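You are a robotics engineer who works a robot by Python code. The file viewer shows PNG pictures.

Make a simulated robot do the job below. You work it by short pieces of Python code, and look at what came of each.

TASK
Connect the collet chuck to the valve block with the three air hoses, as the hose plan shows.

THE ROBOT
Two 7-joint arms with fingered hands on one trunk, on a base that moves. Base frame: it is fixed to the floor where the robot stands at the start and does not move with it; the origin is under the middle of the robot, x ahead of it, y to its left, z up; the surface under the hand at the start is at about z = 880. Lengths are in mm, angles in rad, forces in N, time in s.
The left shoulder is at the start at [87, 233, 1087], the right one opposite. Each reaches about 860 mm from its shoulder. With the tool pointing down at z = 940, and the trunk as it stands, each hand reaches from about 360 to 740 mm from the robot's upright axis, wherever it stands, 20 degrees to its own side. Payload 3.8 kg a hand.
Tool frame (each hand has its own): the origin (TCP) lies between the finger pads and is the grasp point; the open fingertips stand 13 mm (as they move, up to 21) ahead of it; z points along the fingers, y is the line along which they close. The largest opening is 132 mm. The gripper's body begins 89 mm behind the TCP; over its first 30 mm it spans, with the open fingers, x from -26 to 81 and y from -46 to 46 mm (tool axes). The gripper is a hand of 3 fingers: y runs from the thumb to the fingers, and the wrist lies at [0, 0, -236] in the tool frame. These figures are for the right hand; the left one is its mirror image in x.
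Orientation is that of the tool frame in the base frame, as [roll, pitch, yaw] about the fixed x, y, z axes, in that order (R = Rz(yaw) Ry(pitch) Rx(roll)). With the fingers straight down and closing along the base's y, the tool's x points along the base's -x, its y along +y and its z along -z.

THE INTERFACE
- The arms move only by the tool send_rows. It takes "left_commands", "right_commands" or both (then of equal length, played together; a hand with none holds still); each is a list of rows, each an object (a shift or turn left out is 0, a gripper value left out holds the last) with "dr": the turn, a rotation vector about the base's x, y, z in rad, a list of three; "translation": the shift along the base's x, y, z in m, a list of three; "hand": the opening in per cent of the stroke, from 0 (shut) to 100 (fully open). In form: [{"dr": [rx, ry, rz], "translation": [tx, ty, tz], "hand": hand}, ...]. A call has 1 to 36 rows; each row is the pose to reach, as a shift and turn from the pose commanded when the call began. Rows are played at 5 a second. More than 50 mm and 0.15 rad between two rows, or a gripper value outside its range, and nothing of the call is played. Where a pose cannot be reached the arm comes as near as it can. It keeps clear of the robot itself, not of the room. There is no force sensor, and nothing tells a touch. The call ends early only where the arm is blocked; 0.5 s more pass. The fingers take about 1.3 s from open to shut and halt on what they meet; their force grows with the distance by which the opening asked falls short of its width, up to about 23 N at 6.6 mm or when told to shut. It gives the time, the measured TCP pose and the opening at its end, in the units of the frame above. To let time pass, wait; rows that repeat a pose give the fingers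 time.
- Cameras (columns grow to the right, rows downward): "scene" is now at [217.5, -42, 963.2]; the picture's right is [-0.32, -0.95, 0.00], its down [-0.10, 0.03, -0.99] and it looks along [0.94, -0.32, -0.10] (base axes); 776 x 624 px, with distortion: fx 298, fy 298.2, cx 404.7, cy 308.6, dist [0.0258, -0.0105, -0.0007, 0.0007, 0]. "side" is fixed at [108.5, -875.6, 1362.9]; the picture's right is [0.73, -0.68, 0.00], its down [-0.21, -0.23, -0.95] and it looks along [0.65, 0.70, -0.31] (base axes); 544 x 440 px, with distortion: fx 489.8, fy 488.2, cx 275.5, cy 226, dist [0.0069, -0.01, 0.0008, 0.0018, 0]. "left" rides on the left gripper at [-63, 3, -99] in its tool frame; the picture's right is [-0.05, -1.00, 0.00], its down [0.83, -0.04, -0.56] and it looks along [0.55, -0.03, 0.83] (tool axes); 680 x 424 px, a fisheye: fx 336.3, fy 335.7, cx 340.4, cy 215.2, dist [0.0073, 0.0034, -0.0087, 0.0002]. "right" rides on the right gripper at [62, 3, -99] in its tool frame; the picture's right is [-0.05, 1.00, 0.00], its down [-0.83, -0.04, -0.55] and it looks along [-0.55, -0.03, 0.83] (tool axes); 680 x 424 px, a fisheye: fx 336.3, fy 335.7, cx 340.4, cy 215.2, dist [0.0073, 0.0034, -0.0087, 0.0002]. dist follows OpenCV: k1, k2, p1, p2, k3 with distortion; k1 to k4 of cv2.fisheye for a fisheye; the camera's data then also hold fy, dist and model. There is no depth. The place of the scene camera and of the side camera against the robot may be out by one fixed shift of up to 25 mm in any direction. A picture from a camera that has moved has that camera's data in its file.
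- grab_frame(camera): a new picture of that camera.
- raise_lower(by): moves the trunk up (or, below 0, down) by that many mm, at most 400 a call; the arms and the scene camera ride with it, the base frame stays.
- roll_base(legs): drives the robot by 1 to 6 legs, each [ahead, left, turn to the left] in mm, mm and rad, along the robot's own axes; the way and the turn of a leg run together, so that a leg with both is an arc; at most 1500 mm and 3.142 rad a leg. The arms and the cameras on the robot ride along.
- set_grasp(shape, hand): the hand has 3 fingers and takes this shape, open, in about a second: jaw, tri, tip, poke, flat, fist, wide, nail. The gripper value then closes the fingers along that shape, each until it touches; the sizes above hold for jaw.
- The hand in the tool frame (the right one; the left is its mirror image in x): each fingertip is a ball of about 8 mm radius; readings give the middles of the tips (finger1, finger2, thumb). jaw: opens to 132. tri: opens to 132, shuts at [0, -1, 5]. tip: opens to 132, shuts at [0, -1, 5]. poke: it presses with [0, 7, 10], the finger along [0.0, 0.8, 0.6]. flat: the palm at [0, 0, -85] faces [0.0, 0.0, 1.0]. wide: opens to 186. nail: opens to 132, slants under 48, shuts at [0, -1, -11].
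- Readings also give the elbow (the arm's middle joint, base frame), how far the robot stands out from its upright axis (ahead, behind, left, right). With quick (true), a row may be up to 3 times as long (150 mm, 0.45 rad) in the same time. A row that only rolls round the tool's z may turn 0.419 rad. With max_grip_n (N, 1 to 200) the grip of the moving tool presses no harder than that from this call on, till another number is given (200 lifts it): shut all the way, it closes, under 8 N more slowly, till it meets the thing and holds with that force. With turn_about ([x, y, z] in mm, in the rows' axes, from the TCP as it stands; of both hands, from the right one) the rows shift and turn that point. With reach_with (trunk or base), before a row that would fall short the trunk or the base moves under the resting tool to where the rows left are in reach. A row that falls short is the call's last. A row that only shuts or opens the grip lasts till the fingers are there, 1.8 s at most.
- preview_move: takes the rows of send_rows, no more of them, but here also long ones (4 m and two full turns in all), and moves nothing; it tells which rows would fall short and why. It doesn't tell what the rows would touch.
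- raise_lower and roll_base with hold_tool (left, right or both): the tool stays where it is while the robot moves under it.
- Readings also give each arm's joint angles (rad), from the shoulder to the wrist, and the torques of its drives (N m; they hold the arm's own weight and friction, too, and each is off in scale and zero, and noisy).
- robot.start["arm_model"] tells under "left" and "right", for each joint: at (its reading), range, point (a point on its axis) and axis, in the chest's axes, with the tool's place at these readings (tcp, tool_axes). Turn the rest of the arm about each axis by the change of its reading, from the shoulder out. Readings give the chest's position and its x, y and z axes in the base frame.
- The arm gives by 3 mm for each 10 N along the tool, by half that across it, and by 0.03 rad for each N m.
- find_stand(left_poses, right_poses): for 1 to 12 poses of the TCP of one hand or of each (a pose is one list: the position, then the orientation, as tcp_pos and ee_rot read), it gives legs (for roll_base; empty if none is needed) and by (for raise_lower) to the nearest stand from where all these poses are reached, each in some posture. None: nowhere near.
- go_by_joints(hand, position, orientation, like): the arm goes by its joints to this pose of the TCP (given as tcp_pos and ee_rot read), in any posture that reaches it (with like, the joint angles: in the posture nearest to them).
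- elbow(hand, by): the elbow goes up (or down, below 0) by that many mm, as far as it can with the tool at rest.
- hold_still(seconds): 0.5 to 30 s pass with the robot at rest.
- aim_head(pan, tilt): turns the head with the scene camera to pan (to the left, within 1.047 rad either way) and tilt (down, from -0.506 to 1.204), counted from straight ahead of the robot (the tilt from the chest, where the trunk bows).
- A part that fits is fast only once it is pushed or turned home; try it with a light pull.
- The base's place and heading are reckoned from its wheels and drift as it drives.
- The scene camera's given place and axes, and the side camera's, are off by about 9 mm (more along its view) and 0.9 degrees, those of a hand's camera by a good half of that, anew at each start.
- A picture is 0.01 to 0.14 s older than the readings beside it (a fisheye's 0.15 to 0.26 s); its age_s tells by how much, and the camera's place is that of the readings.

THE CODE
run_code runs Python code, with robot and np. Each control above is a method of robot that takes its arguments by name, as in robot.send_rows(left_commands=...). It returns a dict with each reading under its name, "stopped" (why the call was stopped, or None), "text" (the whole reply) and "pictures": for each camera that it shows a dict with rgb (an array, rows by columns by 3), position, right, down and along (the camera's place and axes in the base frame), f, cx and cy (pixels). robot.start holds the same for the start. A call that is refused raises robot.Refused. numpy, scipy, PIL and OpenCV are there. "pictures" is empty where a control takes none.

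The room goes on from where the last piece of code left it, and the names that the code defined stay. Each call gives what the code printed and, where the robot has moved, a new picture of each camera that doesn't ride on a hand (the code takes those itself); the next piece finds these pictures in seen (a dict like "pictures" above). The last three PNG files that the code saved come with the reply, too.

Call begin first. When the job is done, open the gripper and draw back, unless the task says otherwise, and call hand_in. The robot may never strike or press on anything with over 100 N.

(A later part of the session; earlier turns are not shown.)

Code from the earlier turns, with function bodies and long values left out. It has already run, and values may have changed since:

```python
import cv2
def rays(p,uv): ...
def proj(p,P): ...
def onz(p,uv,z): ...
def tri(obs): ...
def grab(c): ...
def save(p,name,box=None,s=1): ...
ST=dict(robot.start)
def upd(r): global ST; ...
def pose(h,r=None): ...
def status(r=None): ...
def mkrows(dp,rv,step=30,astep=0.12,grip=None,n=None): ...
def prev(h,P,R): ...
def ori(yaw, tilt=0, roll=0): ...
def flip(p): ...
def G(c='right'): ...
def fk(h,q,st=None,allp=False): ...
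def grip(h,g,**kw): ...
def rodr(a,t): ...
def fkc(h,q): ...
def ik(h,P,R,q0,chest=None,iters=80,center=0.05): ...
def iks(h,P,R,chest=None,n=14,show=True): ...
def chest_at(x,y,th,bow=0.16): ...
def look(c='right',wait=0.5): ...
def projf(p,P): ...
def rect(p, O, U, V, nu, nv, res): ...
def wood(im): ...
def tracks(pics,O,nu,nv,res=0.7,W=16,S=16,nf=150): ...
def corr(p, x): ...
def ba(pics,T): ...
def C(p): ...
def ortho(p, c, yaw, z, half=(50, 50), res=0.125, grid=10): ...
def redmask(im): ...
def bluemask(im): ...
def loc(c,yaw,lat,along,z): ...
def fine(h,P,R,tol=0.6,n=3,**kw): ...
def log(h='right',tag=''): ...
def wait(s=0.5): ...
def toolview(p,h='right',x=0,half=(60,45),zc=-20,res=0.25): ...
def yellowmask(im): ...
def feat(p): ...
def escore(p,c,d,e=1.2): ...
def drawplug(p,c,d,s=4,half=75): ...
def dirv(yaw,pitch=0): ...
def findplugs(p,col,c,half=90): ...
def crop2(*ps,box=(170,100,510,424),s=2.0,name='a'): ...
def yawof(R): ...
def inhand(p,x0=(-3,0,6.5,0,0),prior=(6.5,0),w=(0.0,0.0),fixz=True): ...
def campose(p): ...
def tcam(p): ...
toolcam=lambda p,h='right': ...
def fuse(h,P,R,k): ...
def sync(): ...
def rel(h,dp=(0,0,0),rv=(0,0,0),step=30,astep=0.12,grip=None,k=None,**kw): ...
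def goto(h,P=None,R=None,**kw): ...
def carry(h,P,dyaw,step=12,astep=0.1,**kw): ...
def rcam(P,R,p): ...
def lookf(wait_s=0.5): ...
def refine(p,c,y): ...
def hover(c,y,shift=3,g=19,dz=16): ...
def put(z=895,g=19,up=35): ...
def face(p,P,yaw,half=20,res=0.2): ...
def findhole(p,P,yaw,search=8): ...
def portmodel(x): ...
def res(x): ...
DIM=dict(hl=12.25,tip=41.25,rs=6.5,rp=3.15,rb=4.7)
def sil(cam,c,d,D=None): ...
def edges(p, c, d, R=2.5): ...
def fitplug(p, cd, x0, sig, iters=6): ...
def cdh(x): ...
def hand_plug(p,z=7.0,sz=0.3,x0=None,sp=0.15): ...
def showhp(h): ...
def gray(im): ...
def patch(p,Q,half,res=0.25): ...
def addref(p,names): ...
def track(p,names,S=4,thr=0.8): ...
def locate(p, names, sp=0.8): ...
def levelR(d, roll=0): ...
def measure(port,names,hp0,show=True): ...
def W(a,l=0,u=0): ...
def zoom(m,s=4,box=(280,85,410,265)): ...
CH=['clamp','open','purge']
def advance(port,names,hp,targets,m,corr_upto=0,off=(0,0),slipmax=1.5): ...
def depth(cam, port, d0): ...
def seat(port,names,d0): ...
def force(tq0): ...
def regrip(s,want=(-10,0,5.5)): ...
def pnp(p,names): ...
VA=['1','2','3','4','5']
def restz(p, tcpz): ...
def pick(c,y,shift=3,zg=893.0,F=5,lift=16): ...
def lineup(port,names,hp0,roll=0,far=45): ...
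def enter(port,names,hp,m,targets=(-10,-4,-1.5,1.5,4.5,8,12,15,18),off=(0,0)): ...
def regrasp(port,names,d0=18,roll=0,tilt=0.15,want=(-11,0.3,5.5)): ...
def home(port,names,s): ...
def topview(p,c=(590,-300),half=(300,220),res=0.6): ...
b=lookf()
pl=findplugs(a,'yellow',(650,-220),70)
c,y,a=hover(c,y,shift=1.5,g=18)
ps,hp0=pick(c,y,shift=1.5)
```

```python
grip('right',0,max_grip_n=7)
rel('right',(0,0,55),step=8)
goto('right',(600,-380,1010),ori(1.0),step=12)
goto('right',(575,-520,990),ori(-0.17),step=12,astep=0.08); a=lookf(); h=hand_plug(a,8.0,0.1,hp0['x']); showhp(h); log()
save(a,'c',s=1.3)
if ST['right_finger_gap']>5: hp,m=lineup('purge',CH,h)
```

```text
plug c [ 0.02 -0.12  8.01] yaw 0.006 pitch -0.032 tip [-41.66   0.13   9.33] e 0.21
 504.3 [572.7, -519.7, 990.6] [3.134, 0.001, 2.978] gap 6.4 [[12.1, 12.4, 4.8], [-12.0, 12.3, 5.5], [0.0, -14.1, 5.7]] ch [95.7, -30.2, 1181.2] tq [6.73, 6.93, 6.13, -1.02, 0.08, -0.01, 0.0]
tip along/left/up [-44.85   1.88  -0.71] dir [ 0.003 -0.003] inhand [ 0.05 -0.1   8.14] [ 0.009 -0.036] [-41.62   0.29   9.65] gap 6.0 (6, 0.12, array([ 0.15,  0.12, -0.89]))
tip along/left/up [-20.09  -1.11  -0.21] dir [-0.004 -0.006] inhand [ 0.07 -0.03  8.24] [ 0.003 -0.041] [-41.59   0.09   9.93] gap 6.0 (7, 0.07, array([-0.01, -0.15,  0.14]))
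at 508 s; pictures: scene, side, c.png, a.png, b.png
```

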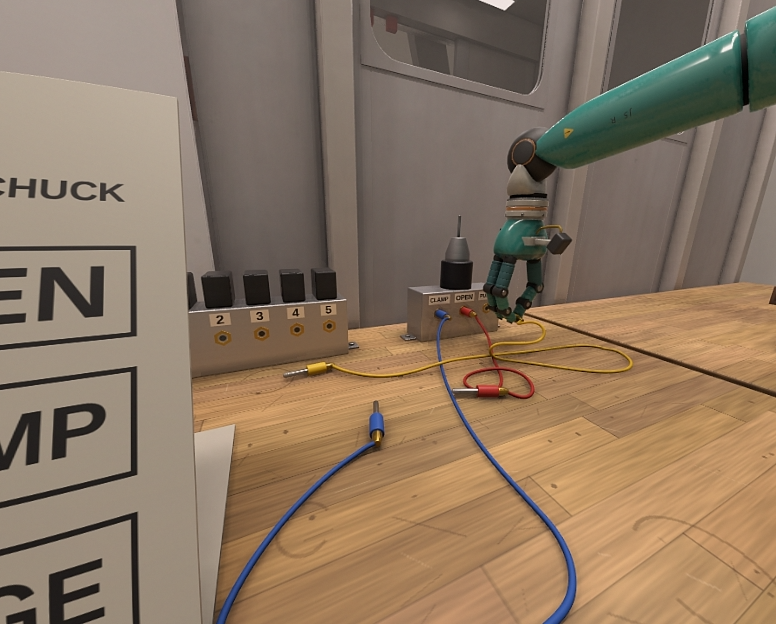

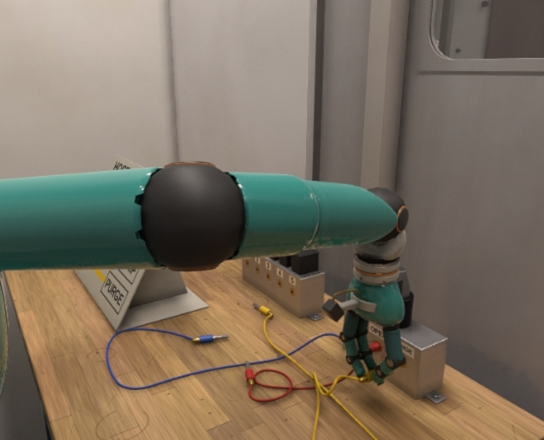

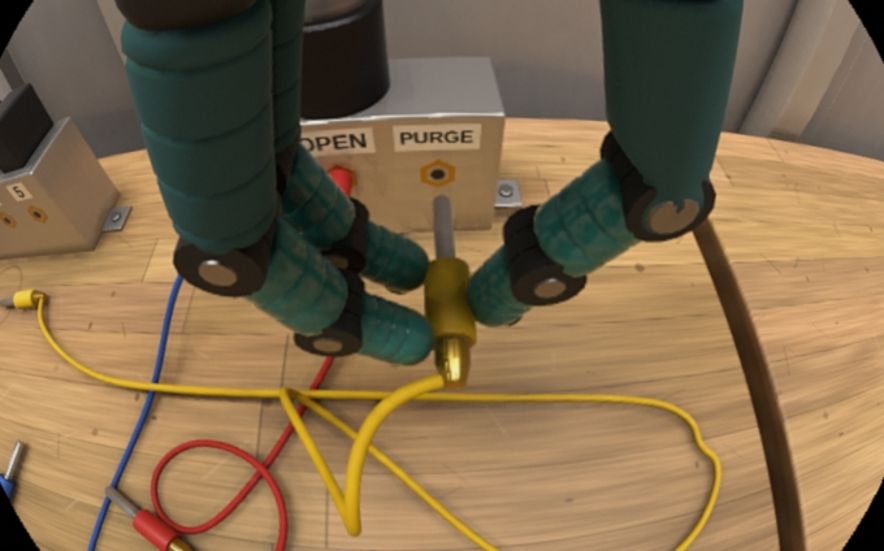

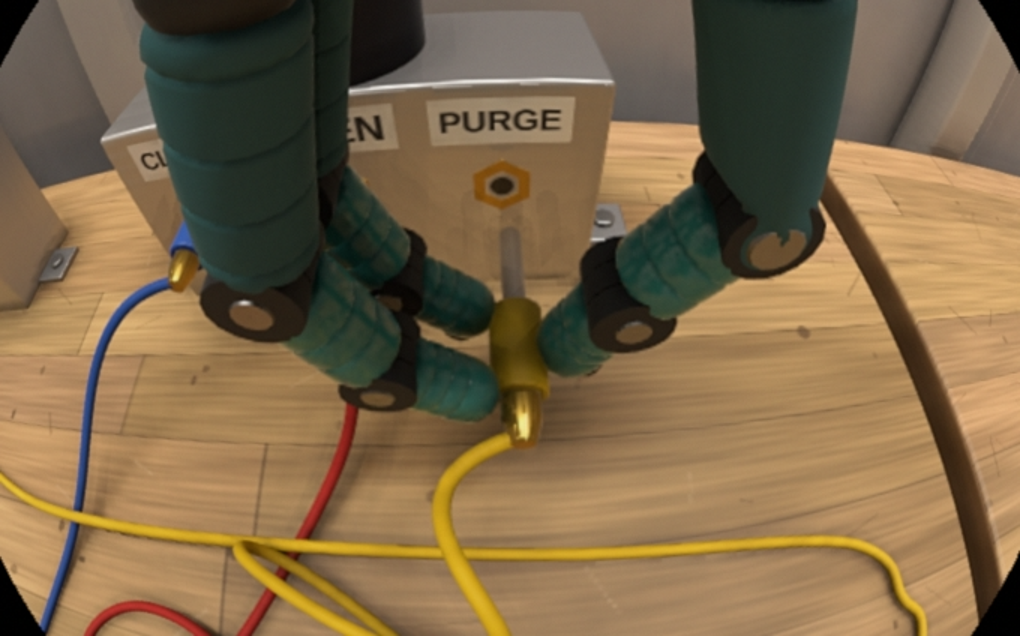

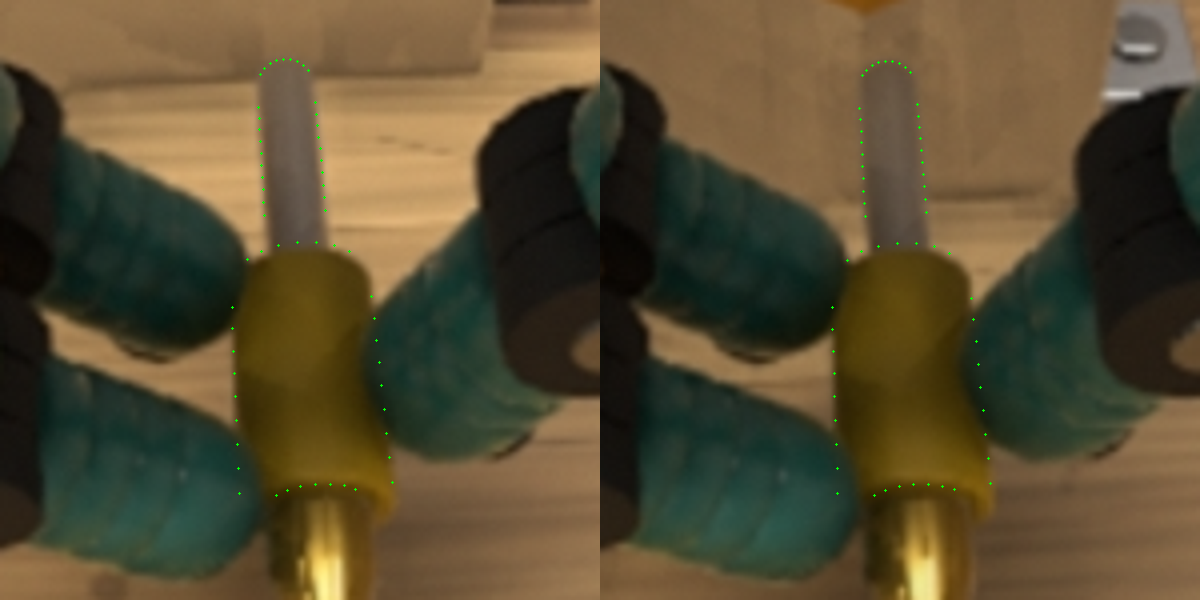

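```python
ims=[cv2.resize(p['rgb'][135:305,310:375],None,fx=5,fy=5,interpolation=cv2.INTER_CUBIC) for p in (ps[1],ps[2],a,m['p'])]
im=np.hstack(ims)
for j in (80,320,630): im[j,::4]=255
save(im,'a')
for p in (ps[1],ps[2],a,m['p']):
    h=hand_plug(p,8.0,0.05,hp['x']); o,mm,K,sc,_,_=edges(h['q'],h['c'],h['d']); showhp(h); print(np.array([np.median(o[K==k]) for k in range(5)]),np.array([np.median(mm[K==k]) for k in range(5)]))
```

```text
plug c [-0.21  0.38  8.  ] yaw -0.009 pitch -0.013 tip [-41.9    0.     8.55] e 0.28
[ 0.247 -0.009  0.067 -1.444 -0.203] [12.035  5.152  9.047 12.788  9.209]
plug c [-0.11  0.32  8.  ] yaw -0.003 pitch -0.008 tip [-41.81   0.2    8.34] e 0.19
[-0.004 -0.103  0.061 -1.522 -0.206] [13.452  8.515 10.671 11.202  7.764]
plug c [ 0.02 -0.12  8.  ] yaw 0.006 pitch -0.032 tip [-41.65   0.13   9.33] e 0.21
[ 0.02  -0.193  0.072 -1.57  -0.146] [10.867 10.618 11.354 13.967  9.209]
plug c [ 0.21 -0.02  8.  ] yaw 0.003 pitch -0.043 tip [-41.45   0.1    9.79] e 0.18
[-0.005 -0.081  0.151 -1.42  -0.159] [ 9.293  6.358  5.772 11.357  8.282]
at 508 s; pictures: a.png
```

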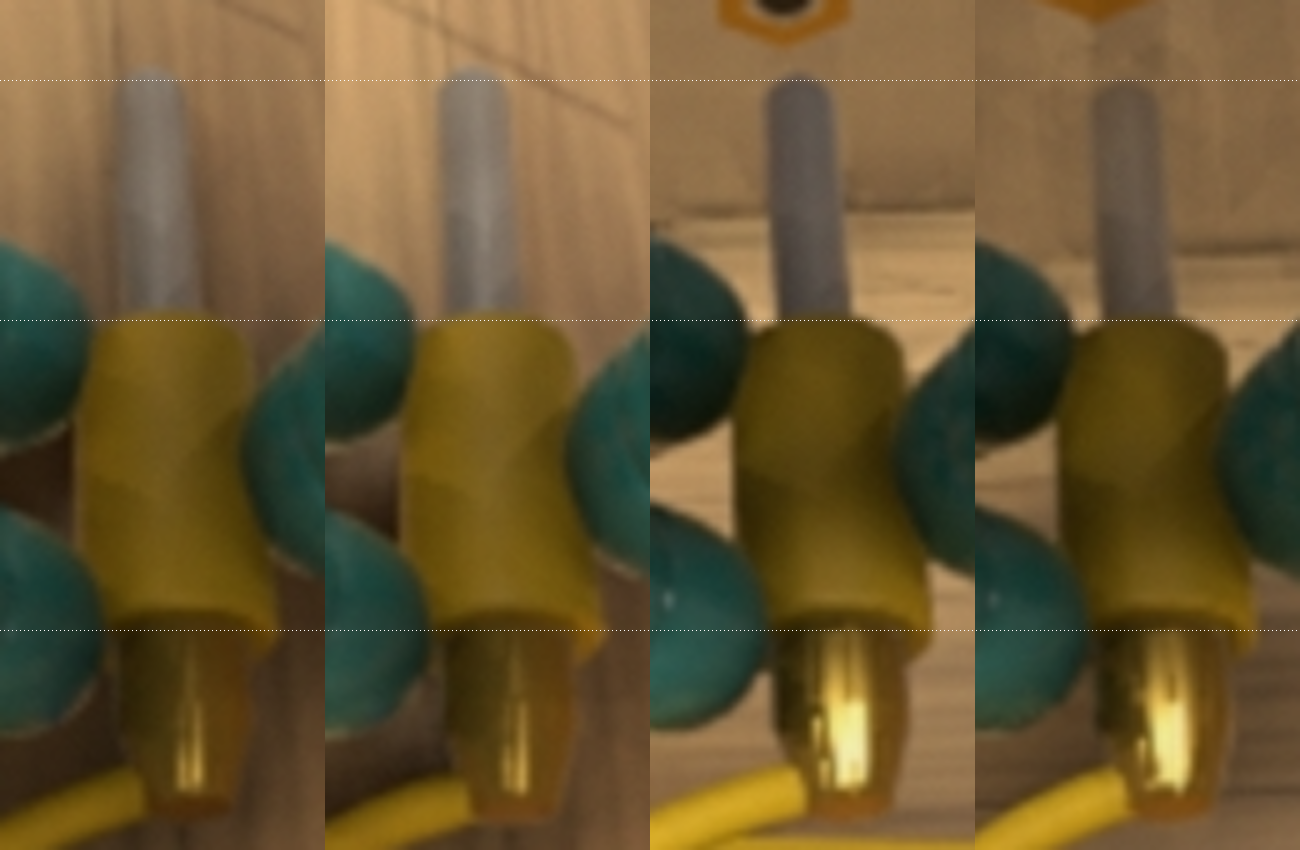

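```python
DIM['rb']=6.2
showhp(hand_plug(ps[1],8.0,0.05,hp['x']))
hp=hand_plug(m['p'],8.0,0.05,hp['x']); showhp(hp)
ms=enter('purge',CH,hp,m)
```

```text
plug c [0.39 0.24 8.  ] yaw -0.004 pitch 0.003 tip [-41.31   0.07   7.9 ] e 0.24
plug c [0.84 0.   8.  ] yaw 0.003 pitch -0.025 tip [-40.85   0.12   9.05] e 0.18
t -10 tip [-9.85  0.18 -1.7 ] F [0. 0. 0.] slip [-0.1 -0.1  0. ] dang [0.002 0.007] gap 6.0 7
t -4 tip [-3.25 -0.55 -0.1 ] F [0. 0. 0.] slip [-0.1  0.1  0.1] dang [-0.017  0.036] gap 5.6 7
t -1.5 tip [-2.05 -0.26  0.82] F [ 0.2  0.2 -0.3] slip [-0.8  0.1  0.1] dang [-0.01   0.105] gap 5.2 5
t 1.5 tip [ 1.07 -0.47 -0.27] F [0.1 0.2 0.2] slip [-0.6  0.   0.1] dang [-0.004  0.085] gap 5.2 6
t 4.5 tip [ 4.19  0.72 -0.49] F [0.1 0.3 0.1] slip [0.  0.1 0.1] dang [-0.017  0.027] gap 5.2 6
t 8 tip [ 8.42  0.25 -0.46] F [ 0.2  0.1 -0. ] slip [-0.  -0.   0.1] dang [-0.012  0.036] gap 5.5 6
t 12 tip [10.55 -0.37  0.1 ] F [ 2.1 -0.6 -0.1] slip [ 0.6  0.  -0.1] dang [ 0.001 -0.021] gap 5.6 5
t 15 tip [16.23 -1.01  2.07] F [ 1.8  1.3 -2.1] slip [-2.1 -0.3  0. ] dang [-0.021  0.025] gap 5.7 4
HALT
at 521 s; pictures: scene, side, a.png
```

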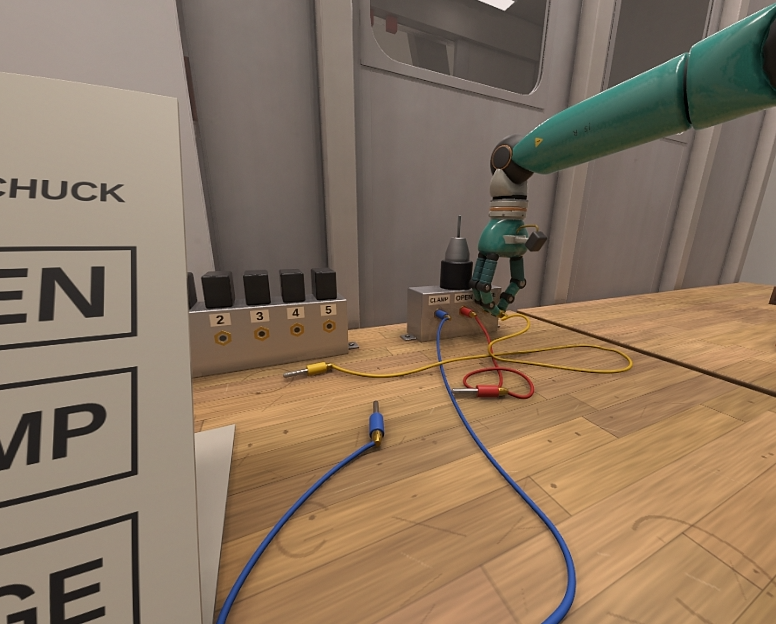

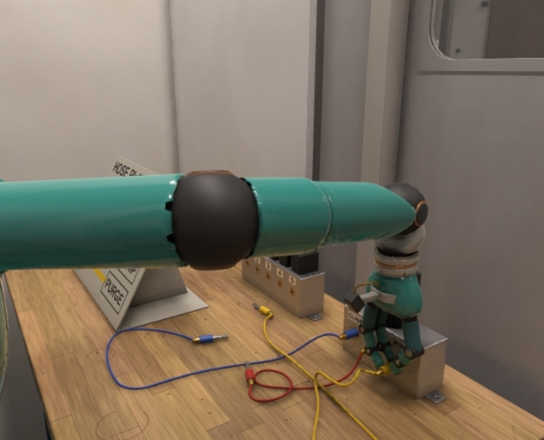

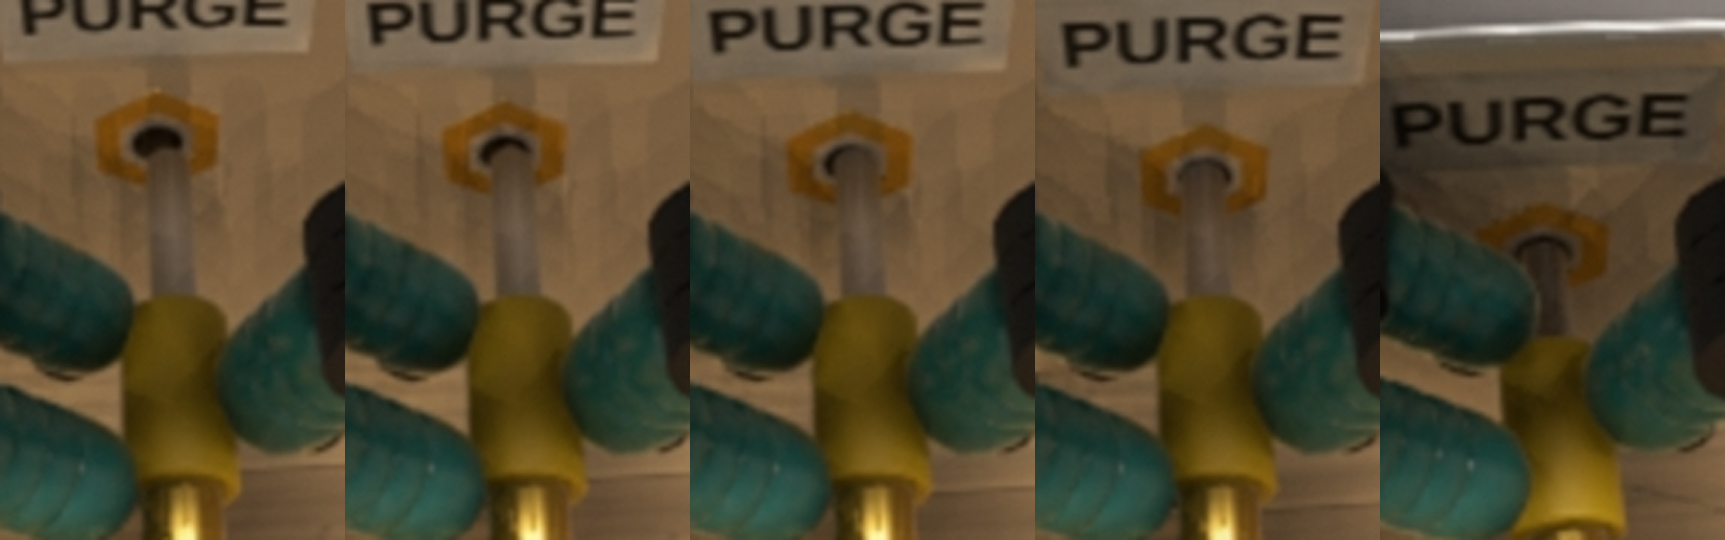

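```python
s0=seat('purge',CH,10)
grip('right',16); s1=seat('purge',CH,10)
save(np.hstack([drawplug(s['cam'],s['c'],s['d'],s=4,half=85) for s in (s0,s1)]),'a')
```

```text
depth 10.93 yaw 0.009 pitch -0.003 sleeve in tool [6.2  0.11 9.45] gap 5.7 tq [8.47, 5.91, 5.58, -0.87, 0.26, -0.41] (4, 0.13, array([ 0.23, -0.67,  0.2 ]))
depth 11.22 yaw 0.001 pitch 0.000 sleeve in tool [ 5.91 -0.59  8.55] gap 19.1 tq [8.73, 7.34, 5.61, -0.98, 0.05, -0.02] (4, 0.19, array([ 0.34, -0.16, -0.82]))
at 523 s; pictures: scene, side, a.png
```

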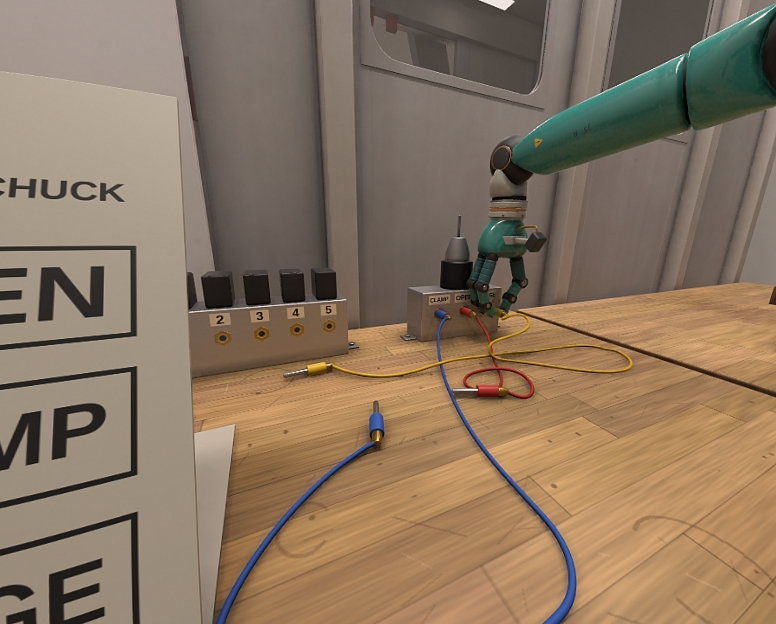

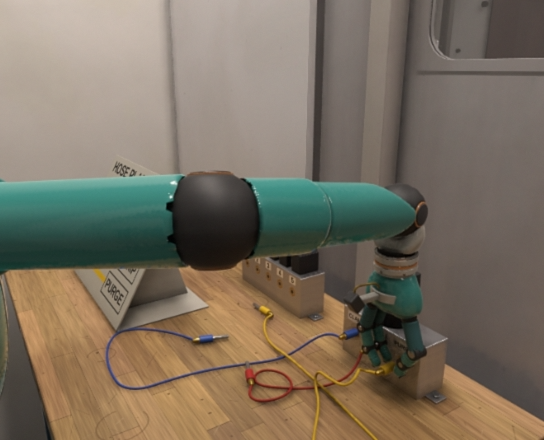

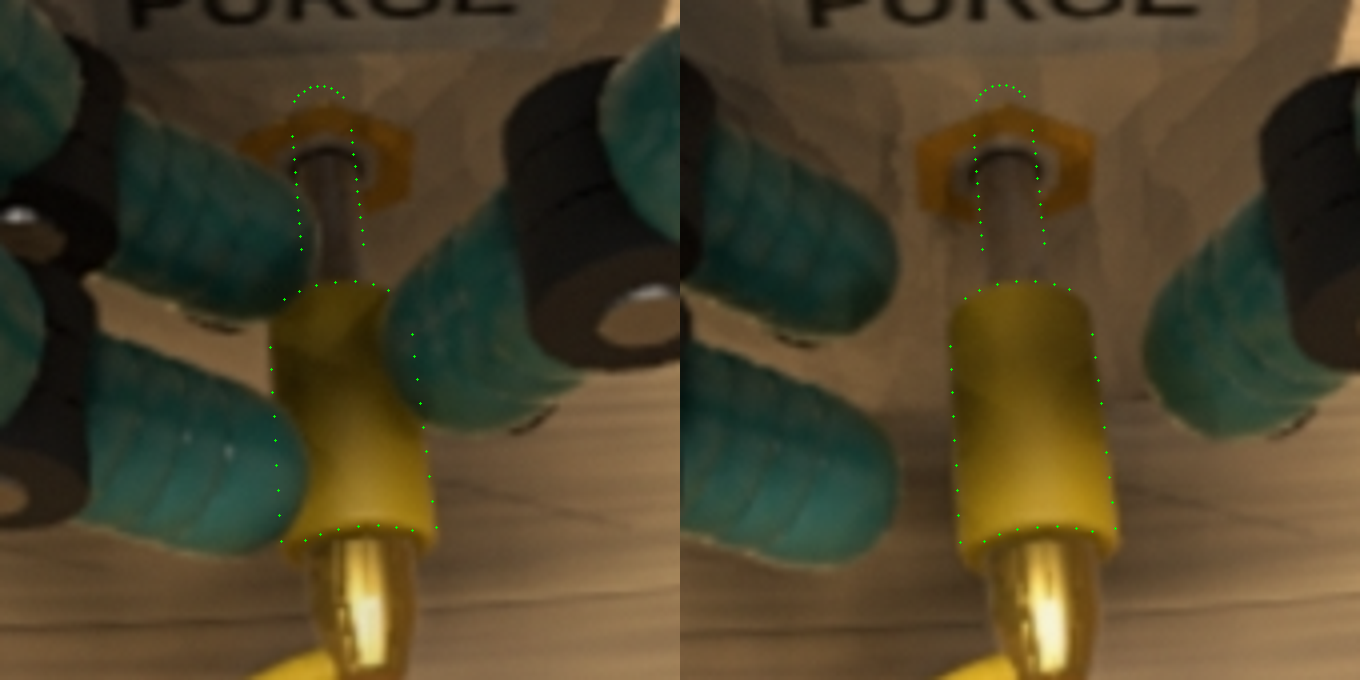

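```python
def push_to(port,names,s,goal=19,Fg=16):
    tq0=np.array(ST['right_joint torques']); grip('right',0,max_grip_n=Fg); s=seat(port,names,s['dep'])
    for i in range(8):
        if s['dep']>goal-1: break
        rel('right',W(2.5),step=1,k=0); s=seat(port,names,s['dep']+1.5); F=force(tq0); print('    F',F.round(1))
        if F[0]>9 or s['ch'][0]>-0.5: break
    return s
s=regrasp('purge',CH,11,tilt=0.1,want=(-4,0.3,5.3))
s=push_to('purge',CH,s)
s=regrasp('purge',CH,s['dep'])
```

```text
depth 11.25 yaw 0.003 pitch -0.002 sleeve in tool [ 5.08 -0.8   8.55] gap 19.1 tq [8.62, 7.2, 5.47, -0.97, 0.06, -0.04] (5, 0.09, array([ 1.16,  0.01, -0.47]))
depth 10.96 yaw 0.000 pitch -0.008 sleeve in tool [-3.34  1.03  5.24] gap 19.1 tq [8.14, 7.69, 5.95, -1.11, 0.06, -0.06] (5, 0.15, array([ 0.71, -0.26, -0.65]))
depth 11.12 yaw 0.001 pitch -0.004 sleeve in tool [-4.74  0.27  5.63] gap 19.1 tq [8.0, 7.39, 5.88, -1.04, 0.04, -0.07] (6, 0.08, array([ 0.11, -0.09, -0.44]))
depth 11.13 yaw 0.014 pitch -0.010 sleeve in tool [-4.74 -0.11  5.41] gap 7.3 tq [7.49, 7.83, 5.99, -1.08, 0.1, -0.16] (6, 0.06, array([ 0.16, -0.29, -0.56]))
depth 11.26 yaw 0.009 pitch -0.014 sleeve in tool [-4.48  0.03  5.1 ] gap 7.4 tq [8.71, 6.97, 6.5, -1.27, -0.09, -0.67] (6, 0.07, array([-1.31, -0.14, -0.75]))
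    F [ 2.6  0.3 -0.2]
depth 13.16 yaw 0.008 pitch -0.013 sleeve in tool [-4.39  0.05  4.96] gap 7.7 tq [8.84, 7.04, 6.6, -1.3, -0.21, -0.81] (6, 0.06, array([-0.97, -0.01, -0.79]))
    F [ 3.4 -0.  -0.3]
depth 15.99 yaw 0.009 pitch -0.001 sleeve in tool [-4.51  0.08  5.12] gap 7.8 tq [8.69, 7.08, 6.41, -1.53, -0.29, -0.84] (6, 0.08, array([-0.56, -0.34, -0.9 ]))
    F [ 3.6 -0.4 -0.7]
depth 17.71 yaw -0.002 pitch 0.000 sleeve in tool [-4.64  0.11  5.47] gap 7.8 tq [9.07, 6.98, 6.8, -1.38, -0.36, -1.06] (6, 0.11, array([-0.92, -0.44, -0.71]))
    F [ 4.6 -0.3 -0.5]
depth 18.68 yaw 0.004 pitch 0.001 sleeve in tool [-4.45  0.05  5.35] gap 7.8 tq [9.93, 6.77, 7.34, -1.98, -0.64, -1.73] (6, 0.07, array([-1.4 , -0.1 , -0.72]))
    F [ 7.7 -0.7 -0.7]
depth 18.46 yaw 0.001 pitch 0.005 sleeve in tool [-1.93 -0.19  5.34] gap 22.6 tq [7.96, 7.88, 5.79, -1.12, 0.06, -0.09] (6, 0.16, array([ 1.92, -0.69, -0.67]))
depth 18.77 yaw 0.005 pitch 0.008 sleeve in tool [-10.93   0.84   5.58] gap 22.6 tq [7.48, 7.32, 6.06, -0.95, 0.15, 0.05] (6, 0.13, array([ 0.97, -0.51, -0.39]))
depth 18.75 yaw 0.005 pitch 0.009 sleeve in tool [-10.37  -0.14   5.4 ] gap 22.7 tq [7.7, 7.9, 5.77, -1.05, 0.06, -0.03] (6, 0.13, array([ 1.09, -0.19, -0.49]))
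at 541 s; pictures: scene, side, a.png
```

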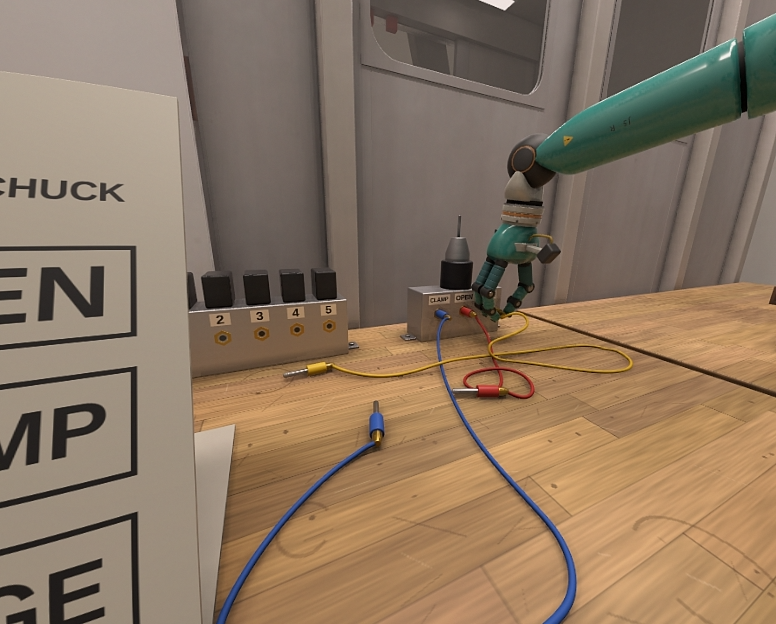

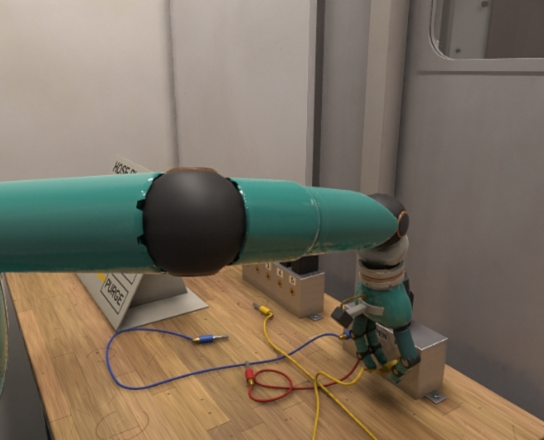

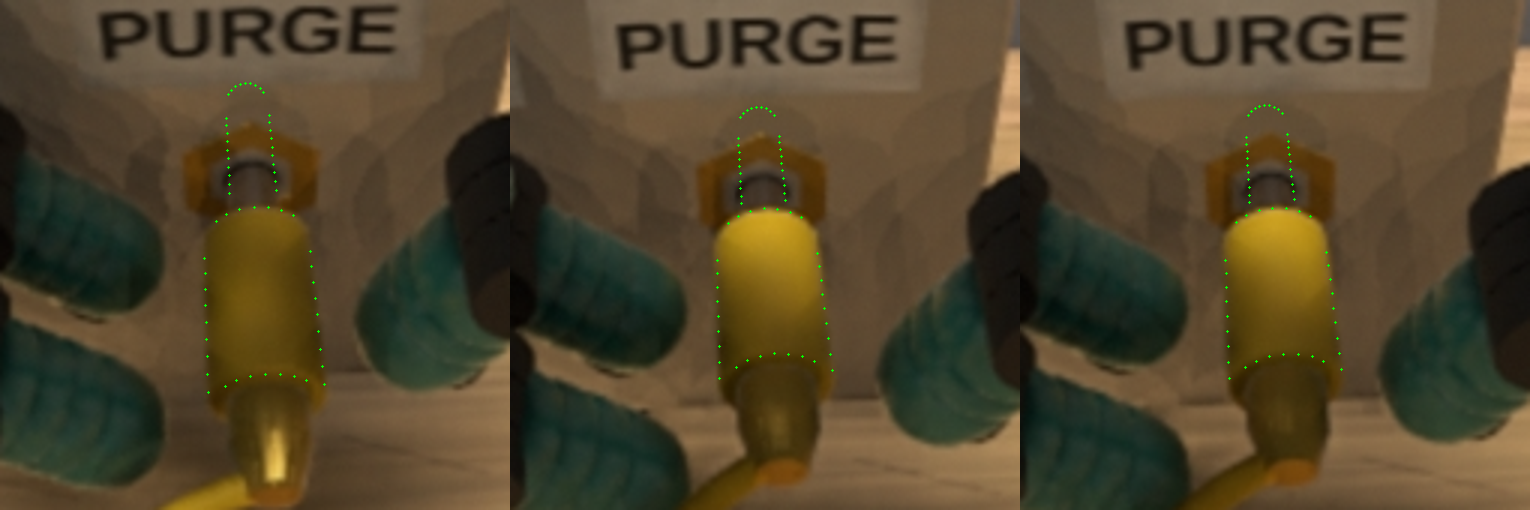

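```python
s=home('purge',CH,s)
if s['dep']>29:
    rel('right',W(-8,0,35),step=6)
    goto('right',(530,-350,1050),ori(-0.1,-0.1),grip=100)
    a=lookf(); save(a,'b',s=1.5)
```

```text
depth 19.36 yaw 0.030 pitch 0.003 sleeve in tool [-11.39  -1.08   5.1 ] gap 9.4 tq [7.72, 9.02, 6.33, -1.33, -0.41, -0.38] (6, 0.15, array([ 0.96,  0.22, -0.79]))
depth 20.02 yaw 0.012 pitch -0.002 sleeve in tool [-11.73  -0.38   4.8 ] gap 9.2 tq [9.31, 7.69, 7.69, -1.82, -0.44, -1.17] (6, 0.06, array([-0.6 ,  0.05, -1.24]))
    F [ 5.2 -0.3  1.2]
depth 20.17 yaw 0.006 pitch 0.002 sleeve in tool [-11.37  -0.29   4.6 ] gap 9.2 tq [10.12, 7.9, 8.38, -2.46, -0.89, -1.82] (6, 0.06, array([-1.92, -0.09, -1.39]))
    F [ 8.5 -1.3  1.4]
depth 20.79 yaw 0.006 pitch 0.004 sleeve in tool [-11.12  -0.31   4.16] gap 9.2 tq [10.16, 7.24, 8.28, -2.21, -0.93, -2.2] (6, 0.08, array([-2.18,  0.16, -1.81]))
    F [10.3 -0.8 -0.3]
depth 24.67 yaw 0.008 pitch -0.001 sleeve in tool [-11.1   -0.24   4.03] gap 9.3 tq [9.94, 6.86, 7.97, -2.2, -0.76, -1.86] (5, 0.07, array([-0.55, -0.2 , -1.78]))
    F [ 8.7 -0.7 -0.2]
depth 26.92 yaw 0.009 pitch 0.004 sleeve in tool [-10.92  -0.18   4.01] gap 9.3 tq [9.92, 7.2, 7.91, -2.56, -0.96, -1.95] (5, 0.12, array([-0.3 , -0.43, -1.15]))
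    F [ 9.4 -1.5 -0.3]
depth 28.40 yaw 0.015 pitch 0.003 sleeve in tool [-11.05  -0.26   4.3 ] gap 9.3 tq [10.84, 7.56, 8.76, -2.42, -1.08, -2.32] (5, 0.13, array([-0.81, -0.16, -1.05]))
    F [10.8 -1.4  1.1]
depth 30.70 yaw -0.012 pitch -0.007 sleeve in tool [-10.51  -0.38   4.  ] gap 9.3 tq [11.27, 7.44, 8.87, -2.62, -1.0, -2.61] (6, 0.15, array([-0.24, -0.46, -1.06]))
    F [11.9 -0.9  0.9]
depth 30.85 yaw -0.013 pitch 0.001 sleeve in tool [-10.18  -0.28   3.77] gap 9.3 tq [12.0, 7.63, 9.43, -3.25, -1.58, -3.39] (5, 0.14, array([-1.52, -0.56, -1.3 ]))
    F [15.9 -2.3  0.5]
depth 30.74 yaw -0.020 pitch 0.004 sleeve in tool [-9.6   0.01  3.38] gap 9.3 tq [12.69, 7.83, 9.96, -3.91, -2.13, -3.96] (5, 0.1, array([-2.35, -0.29, -1.4 ]))
    F [18.9 -3.8  0.6]
pushed to 30.741285719476675 [18.895 -3.77   0.59 ]
depth 30.81 yaw -0.018 pitch 0.000 sleeve in tool [-11.64  -0.63   4.43] gap 9.2 tq [7.05, 7.62, 5.39, -0.11, 0.71, 0.91] (5, 0.13, array([ 1.29, -0.15,  1.12]))
pull [-5.   1.4  1.1]
depth 30.64 yaw -0.021 pitch 0.004 sleeve in tool [-11.61  -0.84   5.12] gap 22.6 tq [8.03, 7.52, 5.79, -0.96, 0.04, -0.12] (5, 0.12, array([-0.65,  0.09,  1.12]))
at 568 s; pictures: scene, side, a.png, b.png
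```

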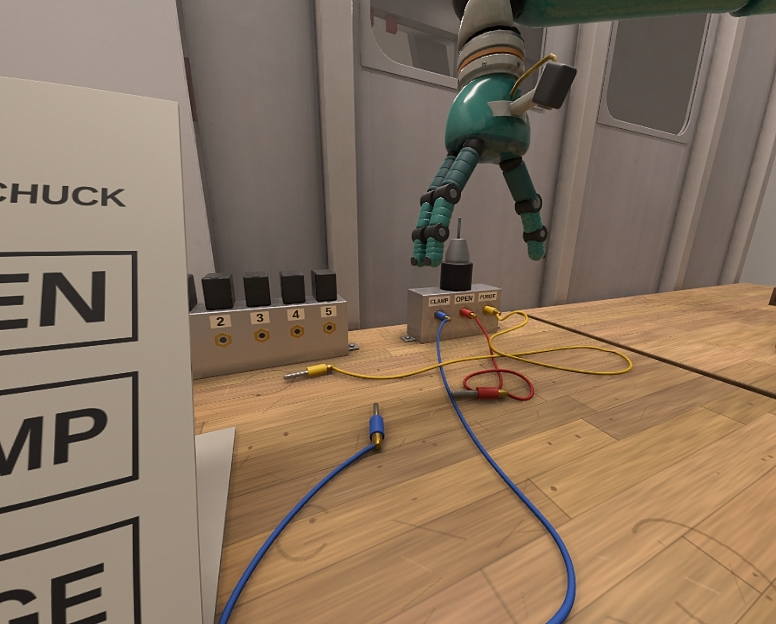

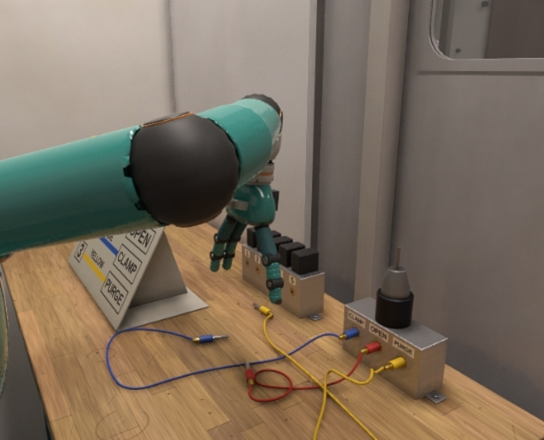

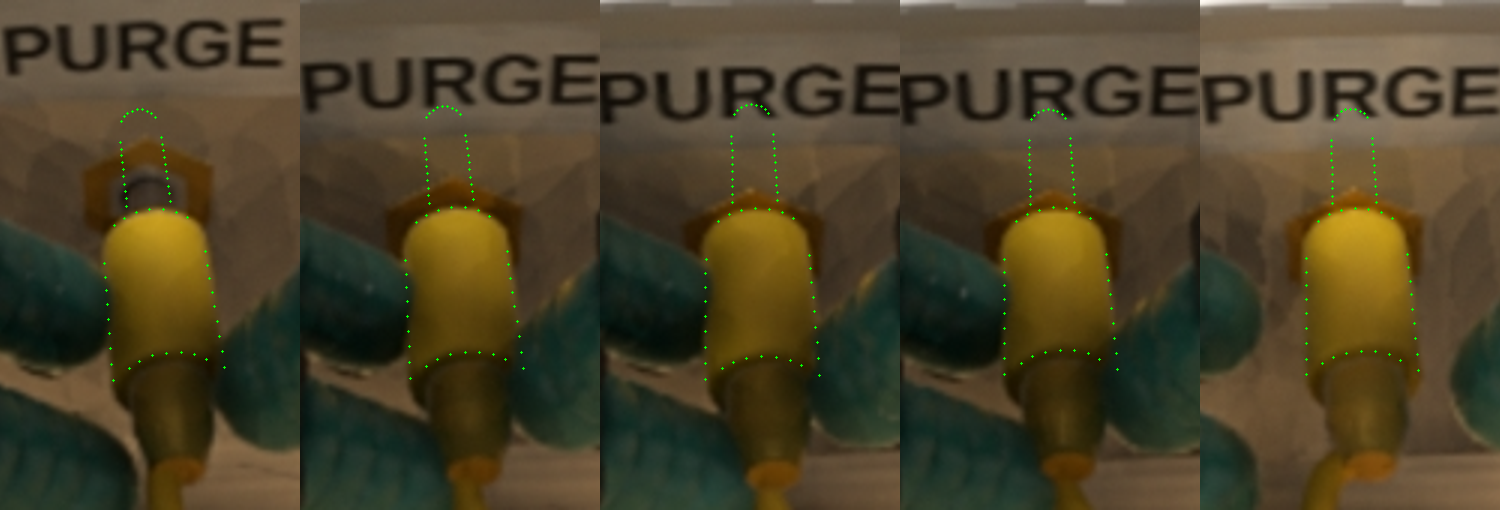

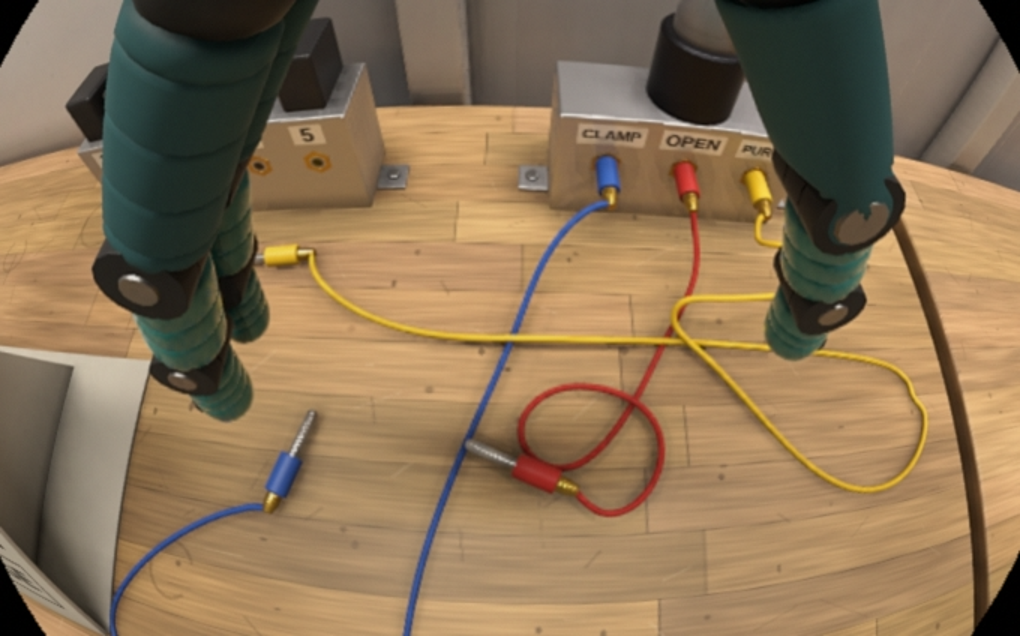

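```python
pl=findplugs(a,'yellow',(680,-215),50); print(pl)
c=np.array([687.2,-212.9,886.5]); y=1.5
R=ori(1.45,0,0.2); tt=np.array(ST['right_fingertips'][2]); print(tt)
rgt=-dirv(1.45+np.pi/2)
Q=c+rgt*21+dirv(y)*1; Q[2]=891
goto('right',(600,-260,1010),ori(1.0),step=30)
goto('right',Q-R.apply(tt)+[-8,0,50],R,step=20)
goto('right',Q-R.apply(tt)+[0,0,16],R,step=8); a=lookf(); save(a,'a',s=1.5); print(refine(a,c,y)); status()
```

```text
[]
[  0.1 -75.6   4.5]
(array([ 686.791, -212.32 ,  886.5  ]), np.float64(1.495541202092742), np.float64(4.210419654846191))
left [286.5, 363.1, 1090.3] [3.139, -0.001, -3.037] gap 39.5 jaw q [1.258, 2.258, -0.841, 2.445, -0.981, 1.477, -0.974] elb [13.9, 481.9, 1341.0]
right [635.2, -206.0, 926.3] [2.938, -0.004, -1.697] gap 130.4 jaw q [1.452, 0.941, -1.262, 1.328, -1.414, 1.613, 0.911] elb [452.4, -403.8, 1183.2]
t 573.3 base [109.8, -25.1, 0.1] trunk [-479.0, 3.0] out [608.0, 280.0, 597.0, 476.0] chest [96.4, -28.9, 1180.7] [0.9855, 0.1019, -0.1356]
at 573 s; pictures: scene, side, a.png
```

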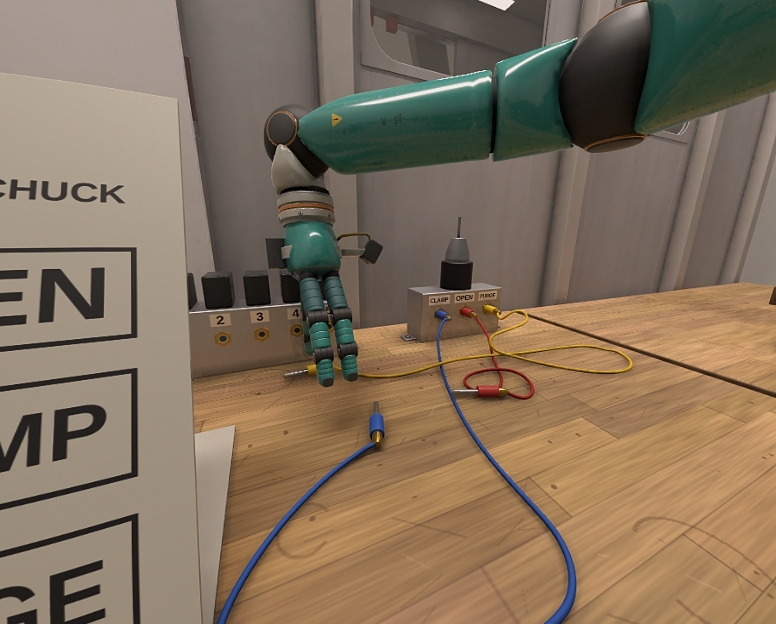

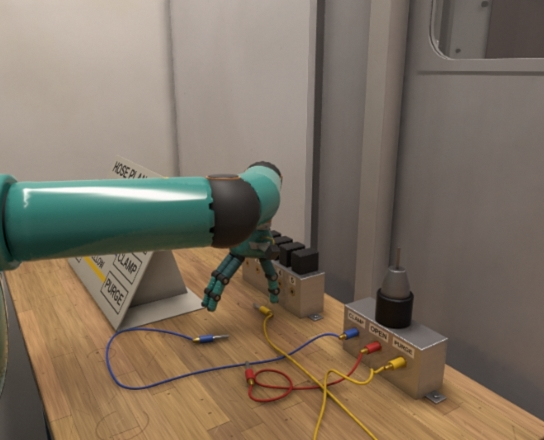

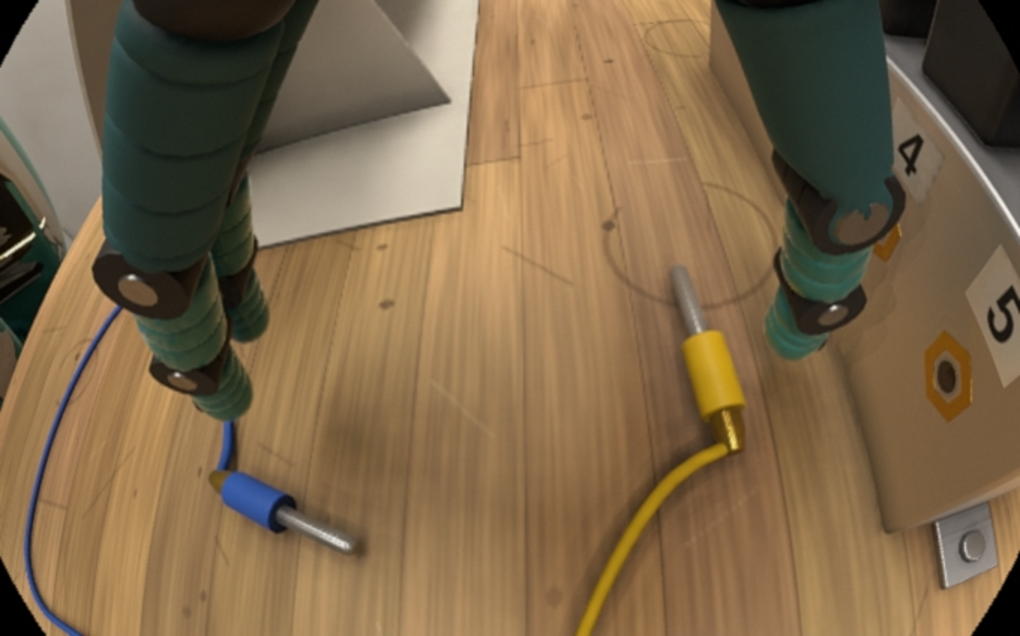

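```python
tq=np.array(ST['right_joint torques'])
rel('right',np.array([0,0,-15.5])-dirv(y)*4,step=3,k=0); print(force(tq))
rel('right',-rgt*24,step=2.5); a=lookf(); print(force(tq))
rel('right',-rgt*22,step=2.5); b=lookf(); print(force(tq))
rel('right',rgt*4+[0,0,40],step=8); c_=lookf()
crop2(a,b,c_,box=(340,100,640,424),s=1.7); pl=findplugs(c_,'yellow',(655,-215),50); print(pl)
```

```text
[-0.291  0.075  0.301]
[-0.695 -0.037 -0.044]
[-0.782  0.141 -0.29 ]
[(array([ 648.435, -207.4  ,  886.5  ]), np.float64(1.3883452387515378), np.float64(4.377712726593018))]
at 583 s; pictures: scene, side, a.png
```

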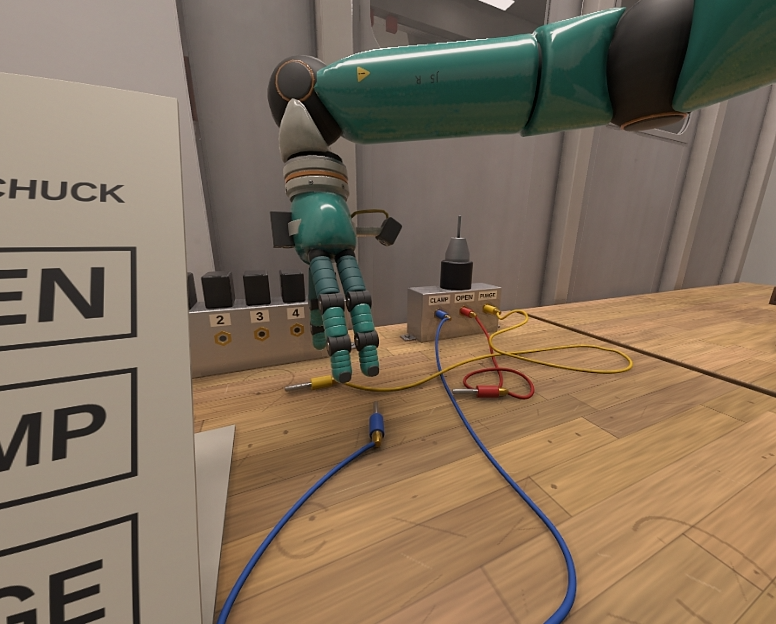

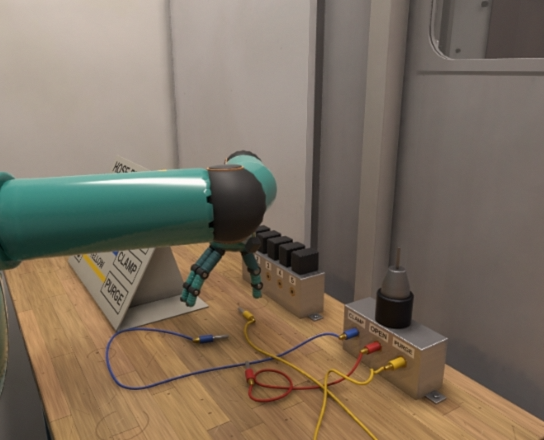

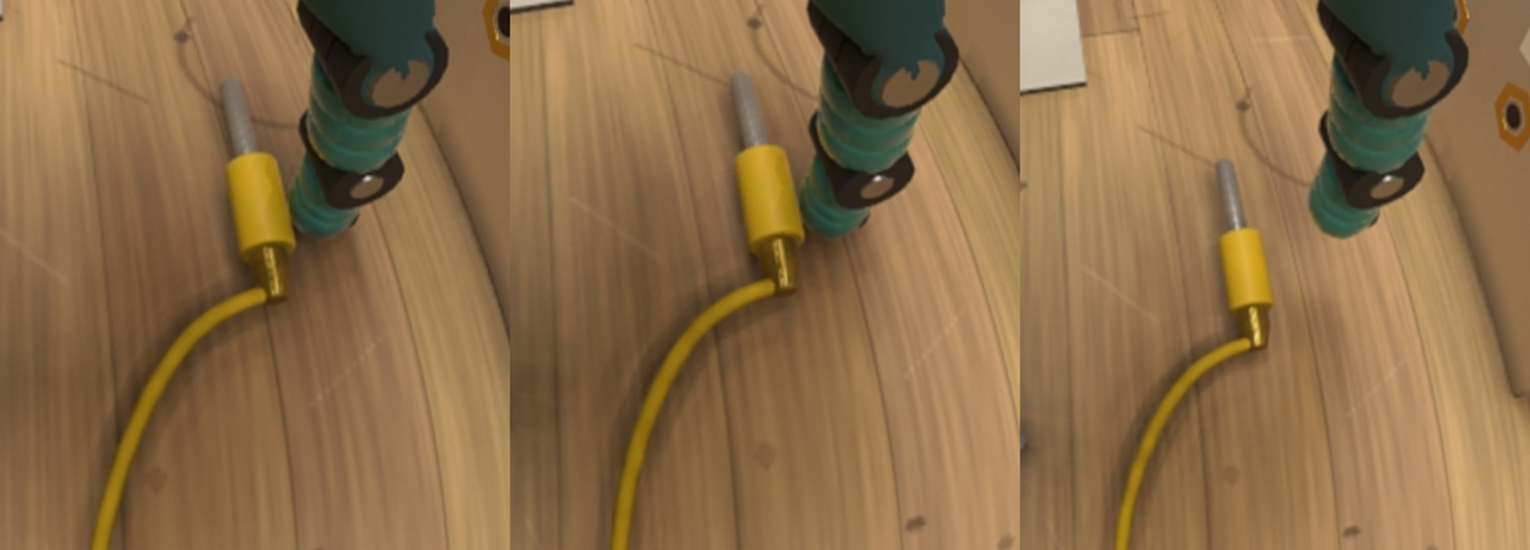

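```python
c,y,_=pl[0]
goto('right',(640,-215,945),ori(y),grip=19,step=15)
c,y,a=hover(c,y,shift=3,g=18)
ps,hp0=pick(c,y,shift=3); crop2(*ps,s=1.6,name='c'); z0=hp0['x'][2]-0.1
if ST['right_finger_gap']>5:
    grip('right',0,max_grip_n=8)
    rel('right',(0,0,30),step=8)
    goto('right',(645,-185,940),ori(-0.17),step=12,astep=0.08); a=lookf(); h=hand_plug(a,z0,0.05,hp0['x']); showhp(h); status()
    hp,m=lineup('3',VA,h)
```

```text
refined [-0.274  0.61   0.   ] -0.0026901279621343033 3.838571071624756
F [-1.1  0.2 -1.5]
tcp z [894.3 895.9 894.4 896. ] in-hand z 8.10
plug c [-2.32  0.61  8.11] yaw -0.032 pitch 0.011 tip [-44.    -0.73   7.65] e 0.27
gap 9.4 [[12.5, 13.0, 5.1], [-11.7, 13.0, 5.5], [0.2, -13.0, 3.8]]
plug c [-2.22  0.51  8.13] yaw -0.029 pitch 0.018 tip [-43.9   -0.7    7.39] e 0.23
plug c [-2.37  0.39  8.04] yaw -0.032 pitch 0.014 tip [-44.04  -0.94   7.45] e 0.41
left [286.4, 363.0, 1090.3] [3.139, 0.001, -3.038] gap 39.5 jaw q [1.26, 2.262, -0.841, 2.445, -0.977, 1.477, -0.976] elb [10.1, 483.4, 1340.6]
right [646.3, -185.0, 939.4] [3.136, 0.004, 2.97] gap 9.2 jaw q [1.494, 0.995, -1.288, 1.538, -1.543, 1.482, 2.7] elb [450.6, -411.5, 1200.3]
t 598.2 base [109.8, -25.1, 0.1] trunk [-479.0, 3.0] out [566.0, 280.0, 597.0, 487.0] chest [96.7, -28.9, 1180.3] [0.9852, 0.1019, -0.1378]
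tip along/left/up [-45.35  -1.07  -0.83] dir [ 0.01  -0.026] inhand [-2.3  -0.03  8.11] [-0.018 -0.015] [-43.99  -0.8    8.74] gap 8.9 (13, 0.12, array([ 0.15, -0.59,  0.38]))
tip along/left/up [-19.35  -0.26   1.1 ] dir [-0.005  0.03 ] inhand [-2.34 -0.    8.18] [-0.025  0.016] [-44.03  -1.03   7.51] gap 8.8 (12, 0.08, array([ 0.92, -0.06,  0.2 ]))
at 602 s; pictures: scene, side, c.png, a.png, b.png
```

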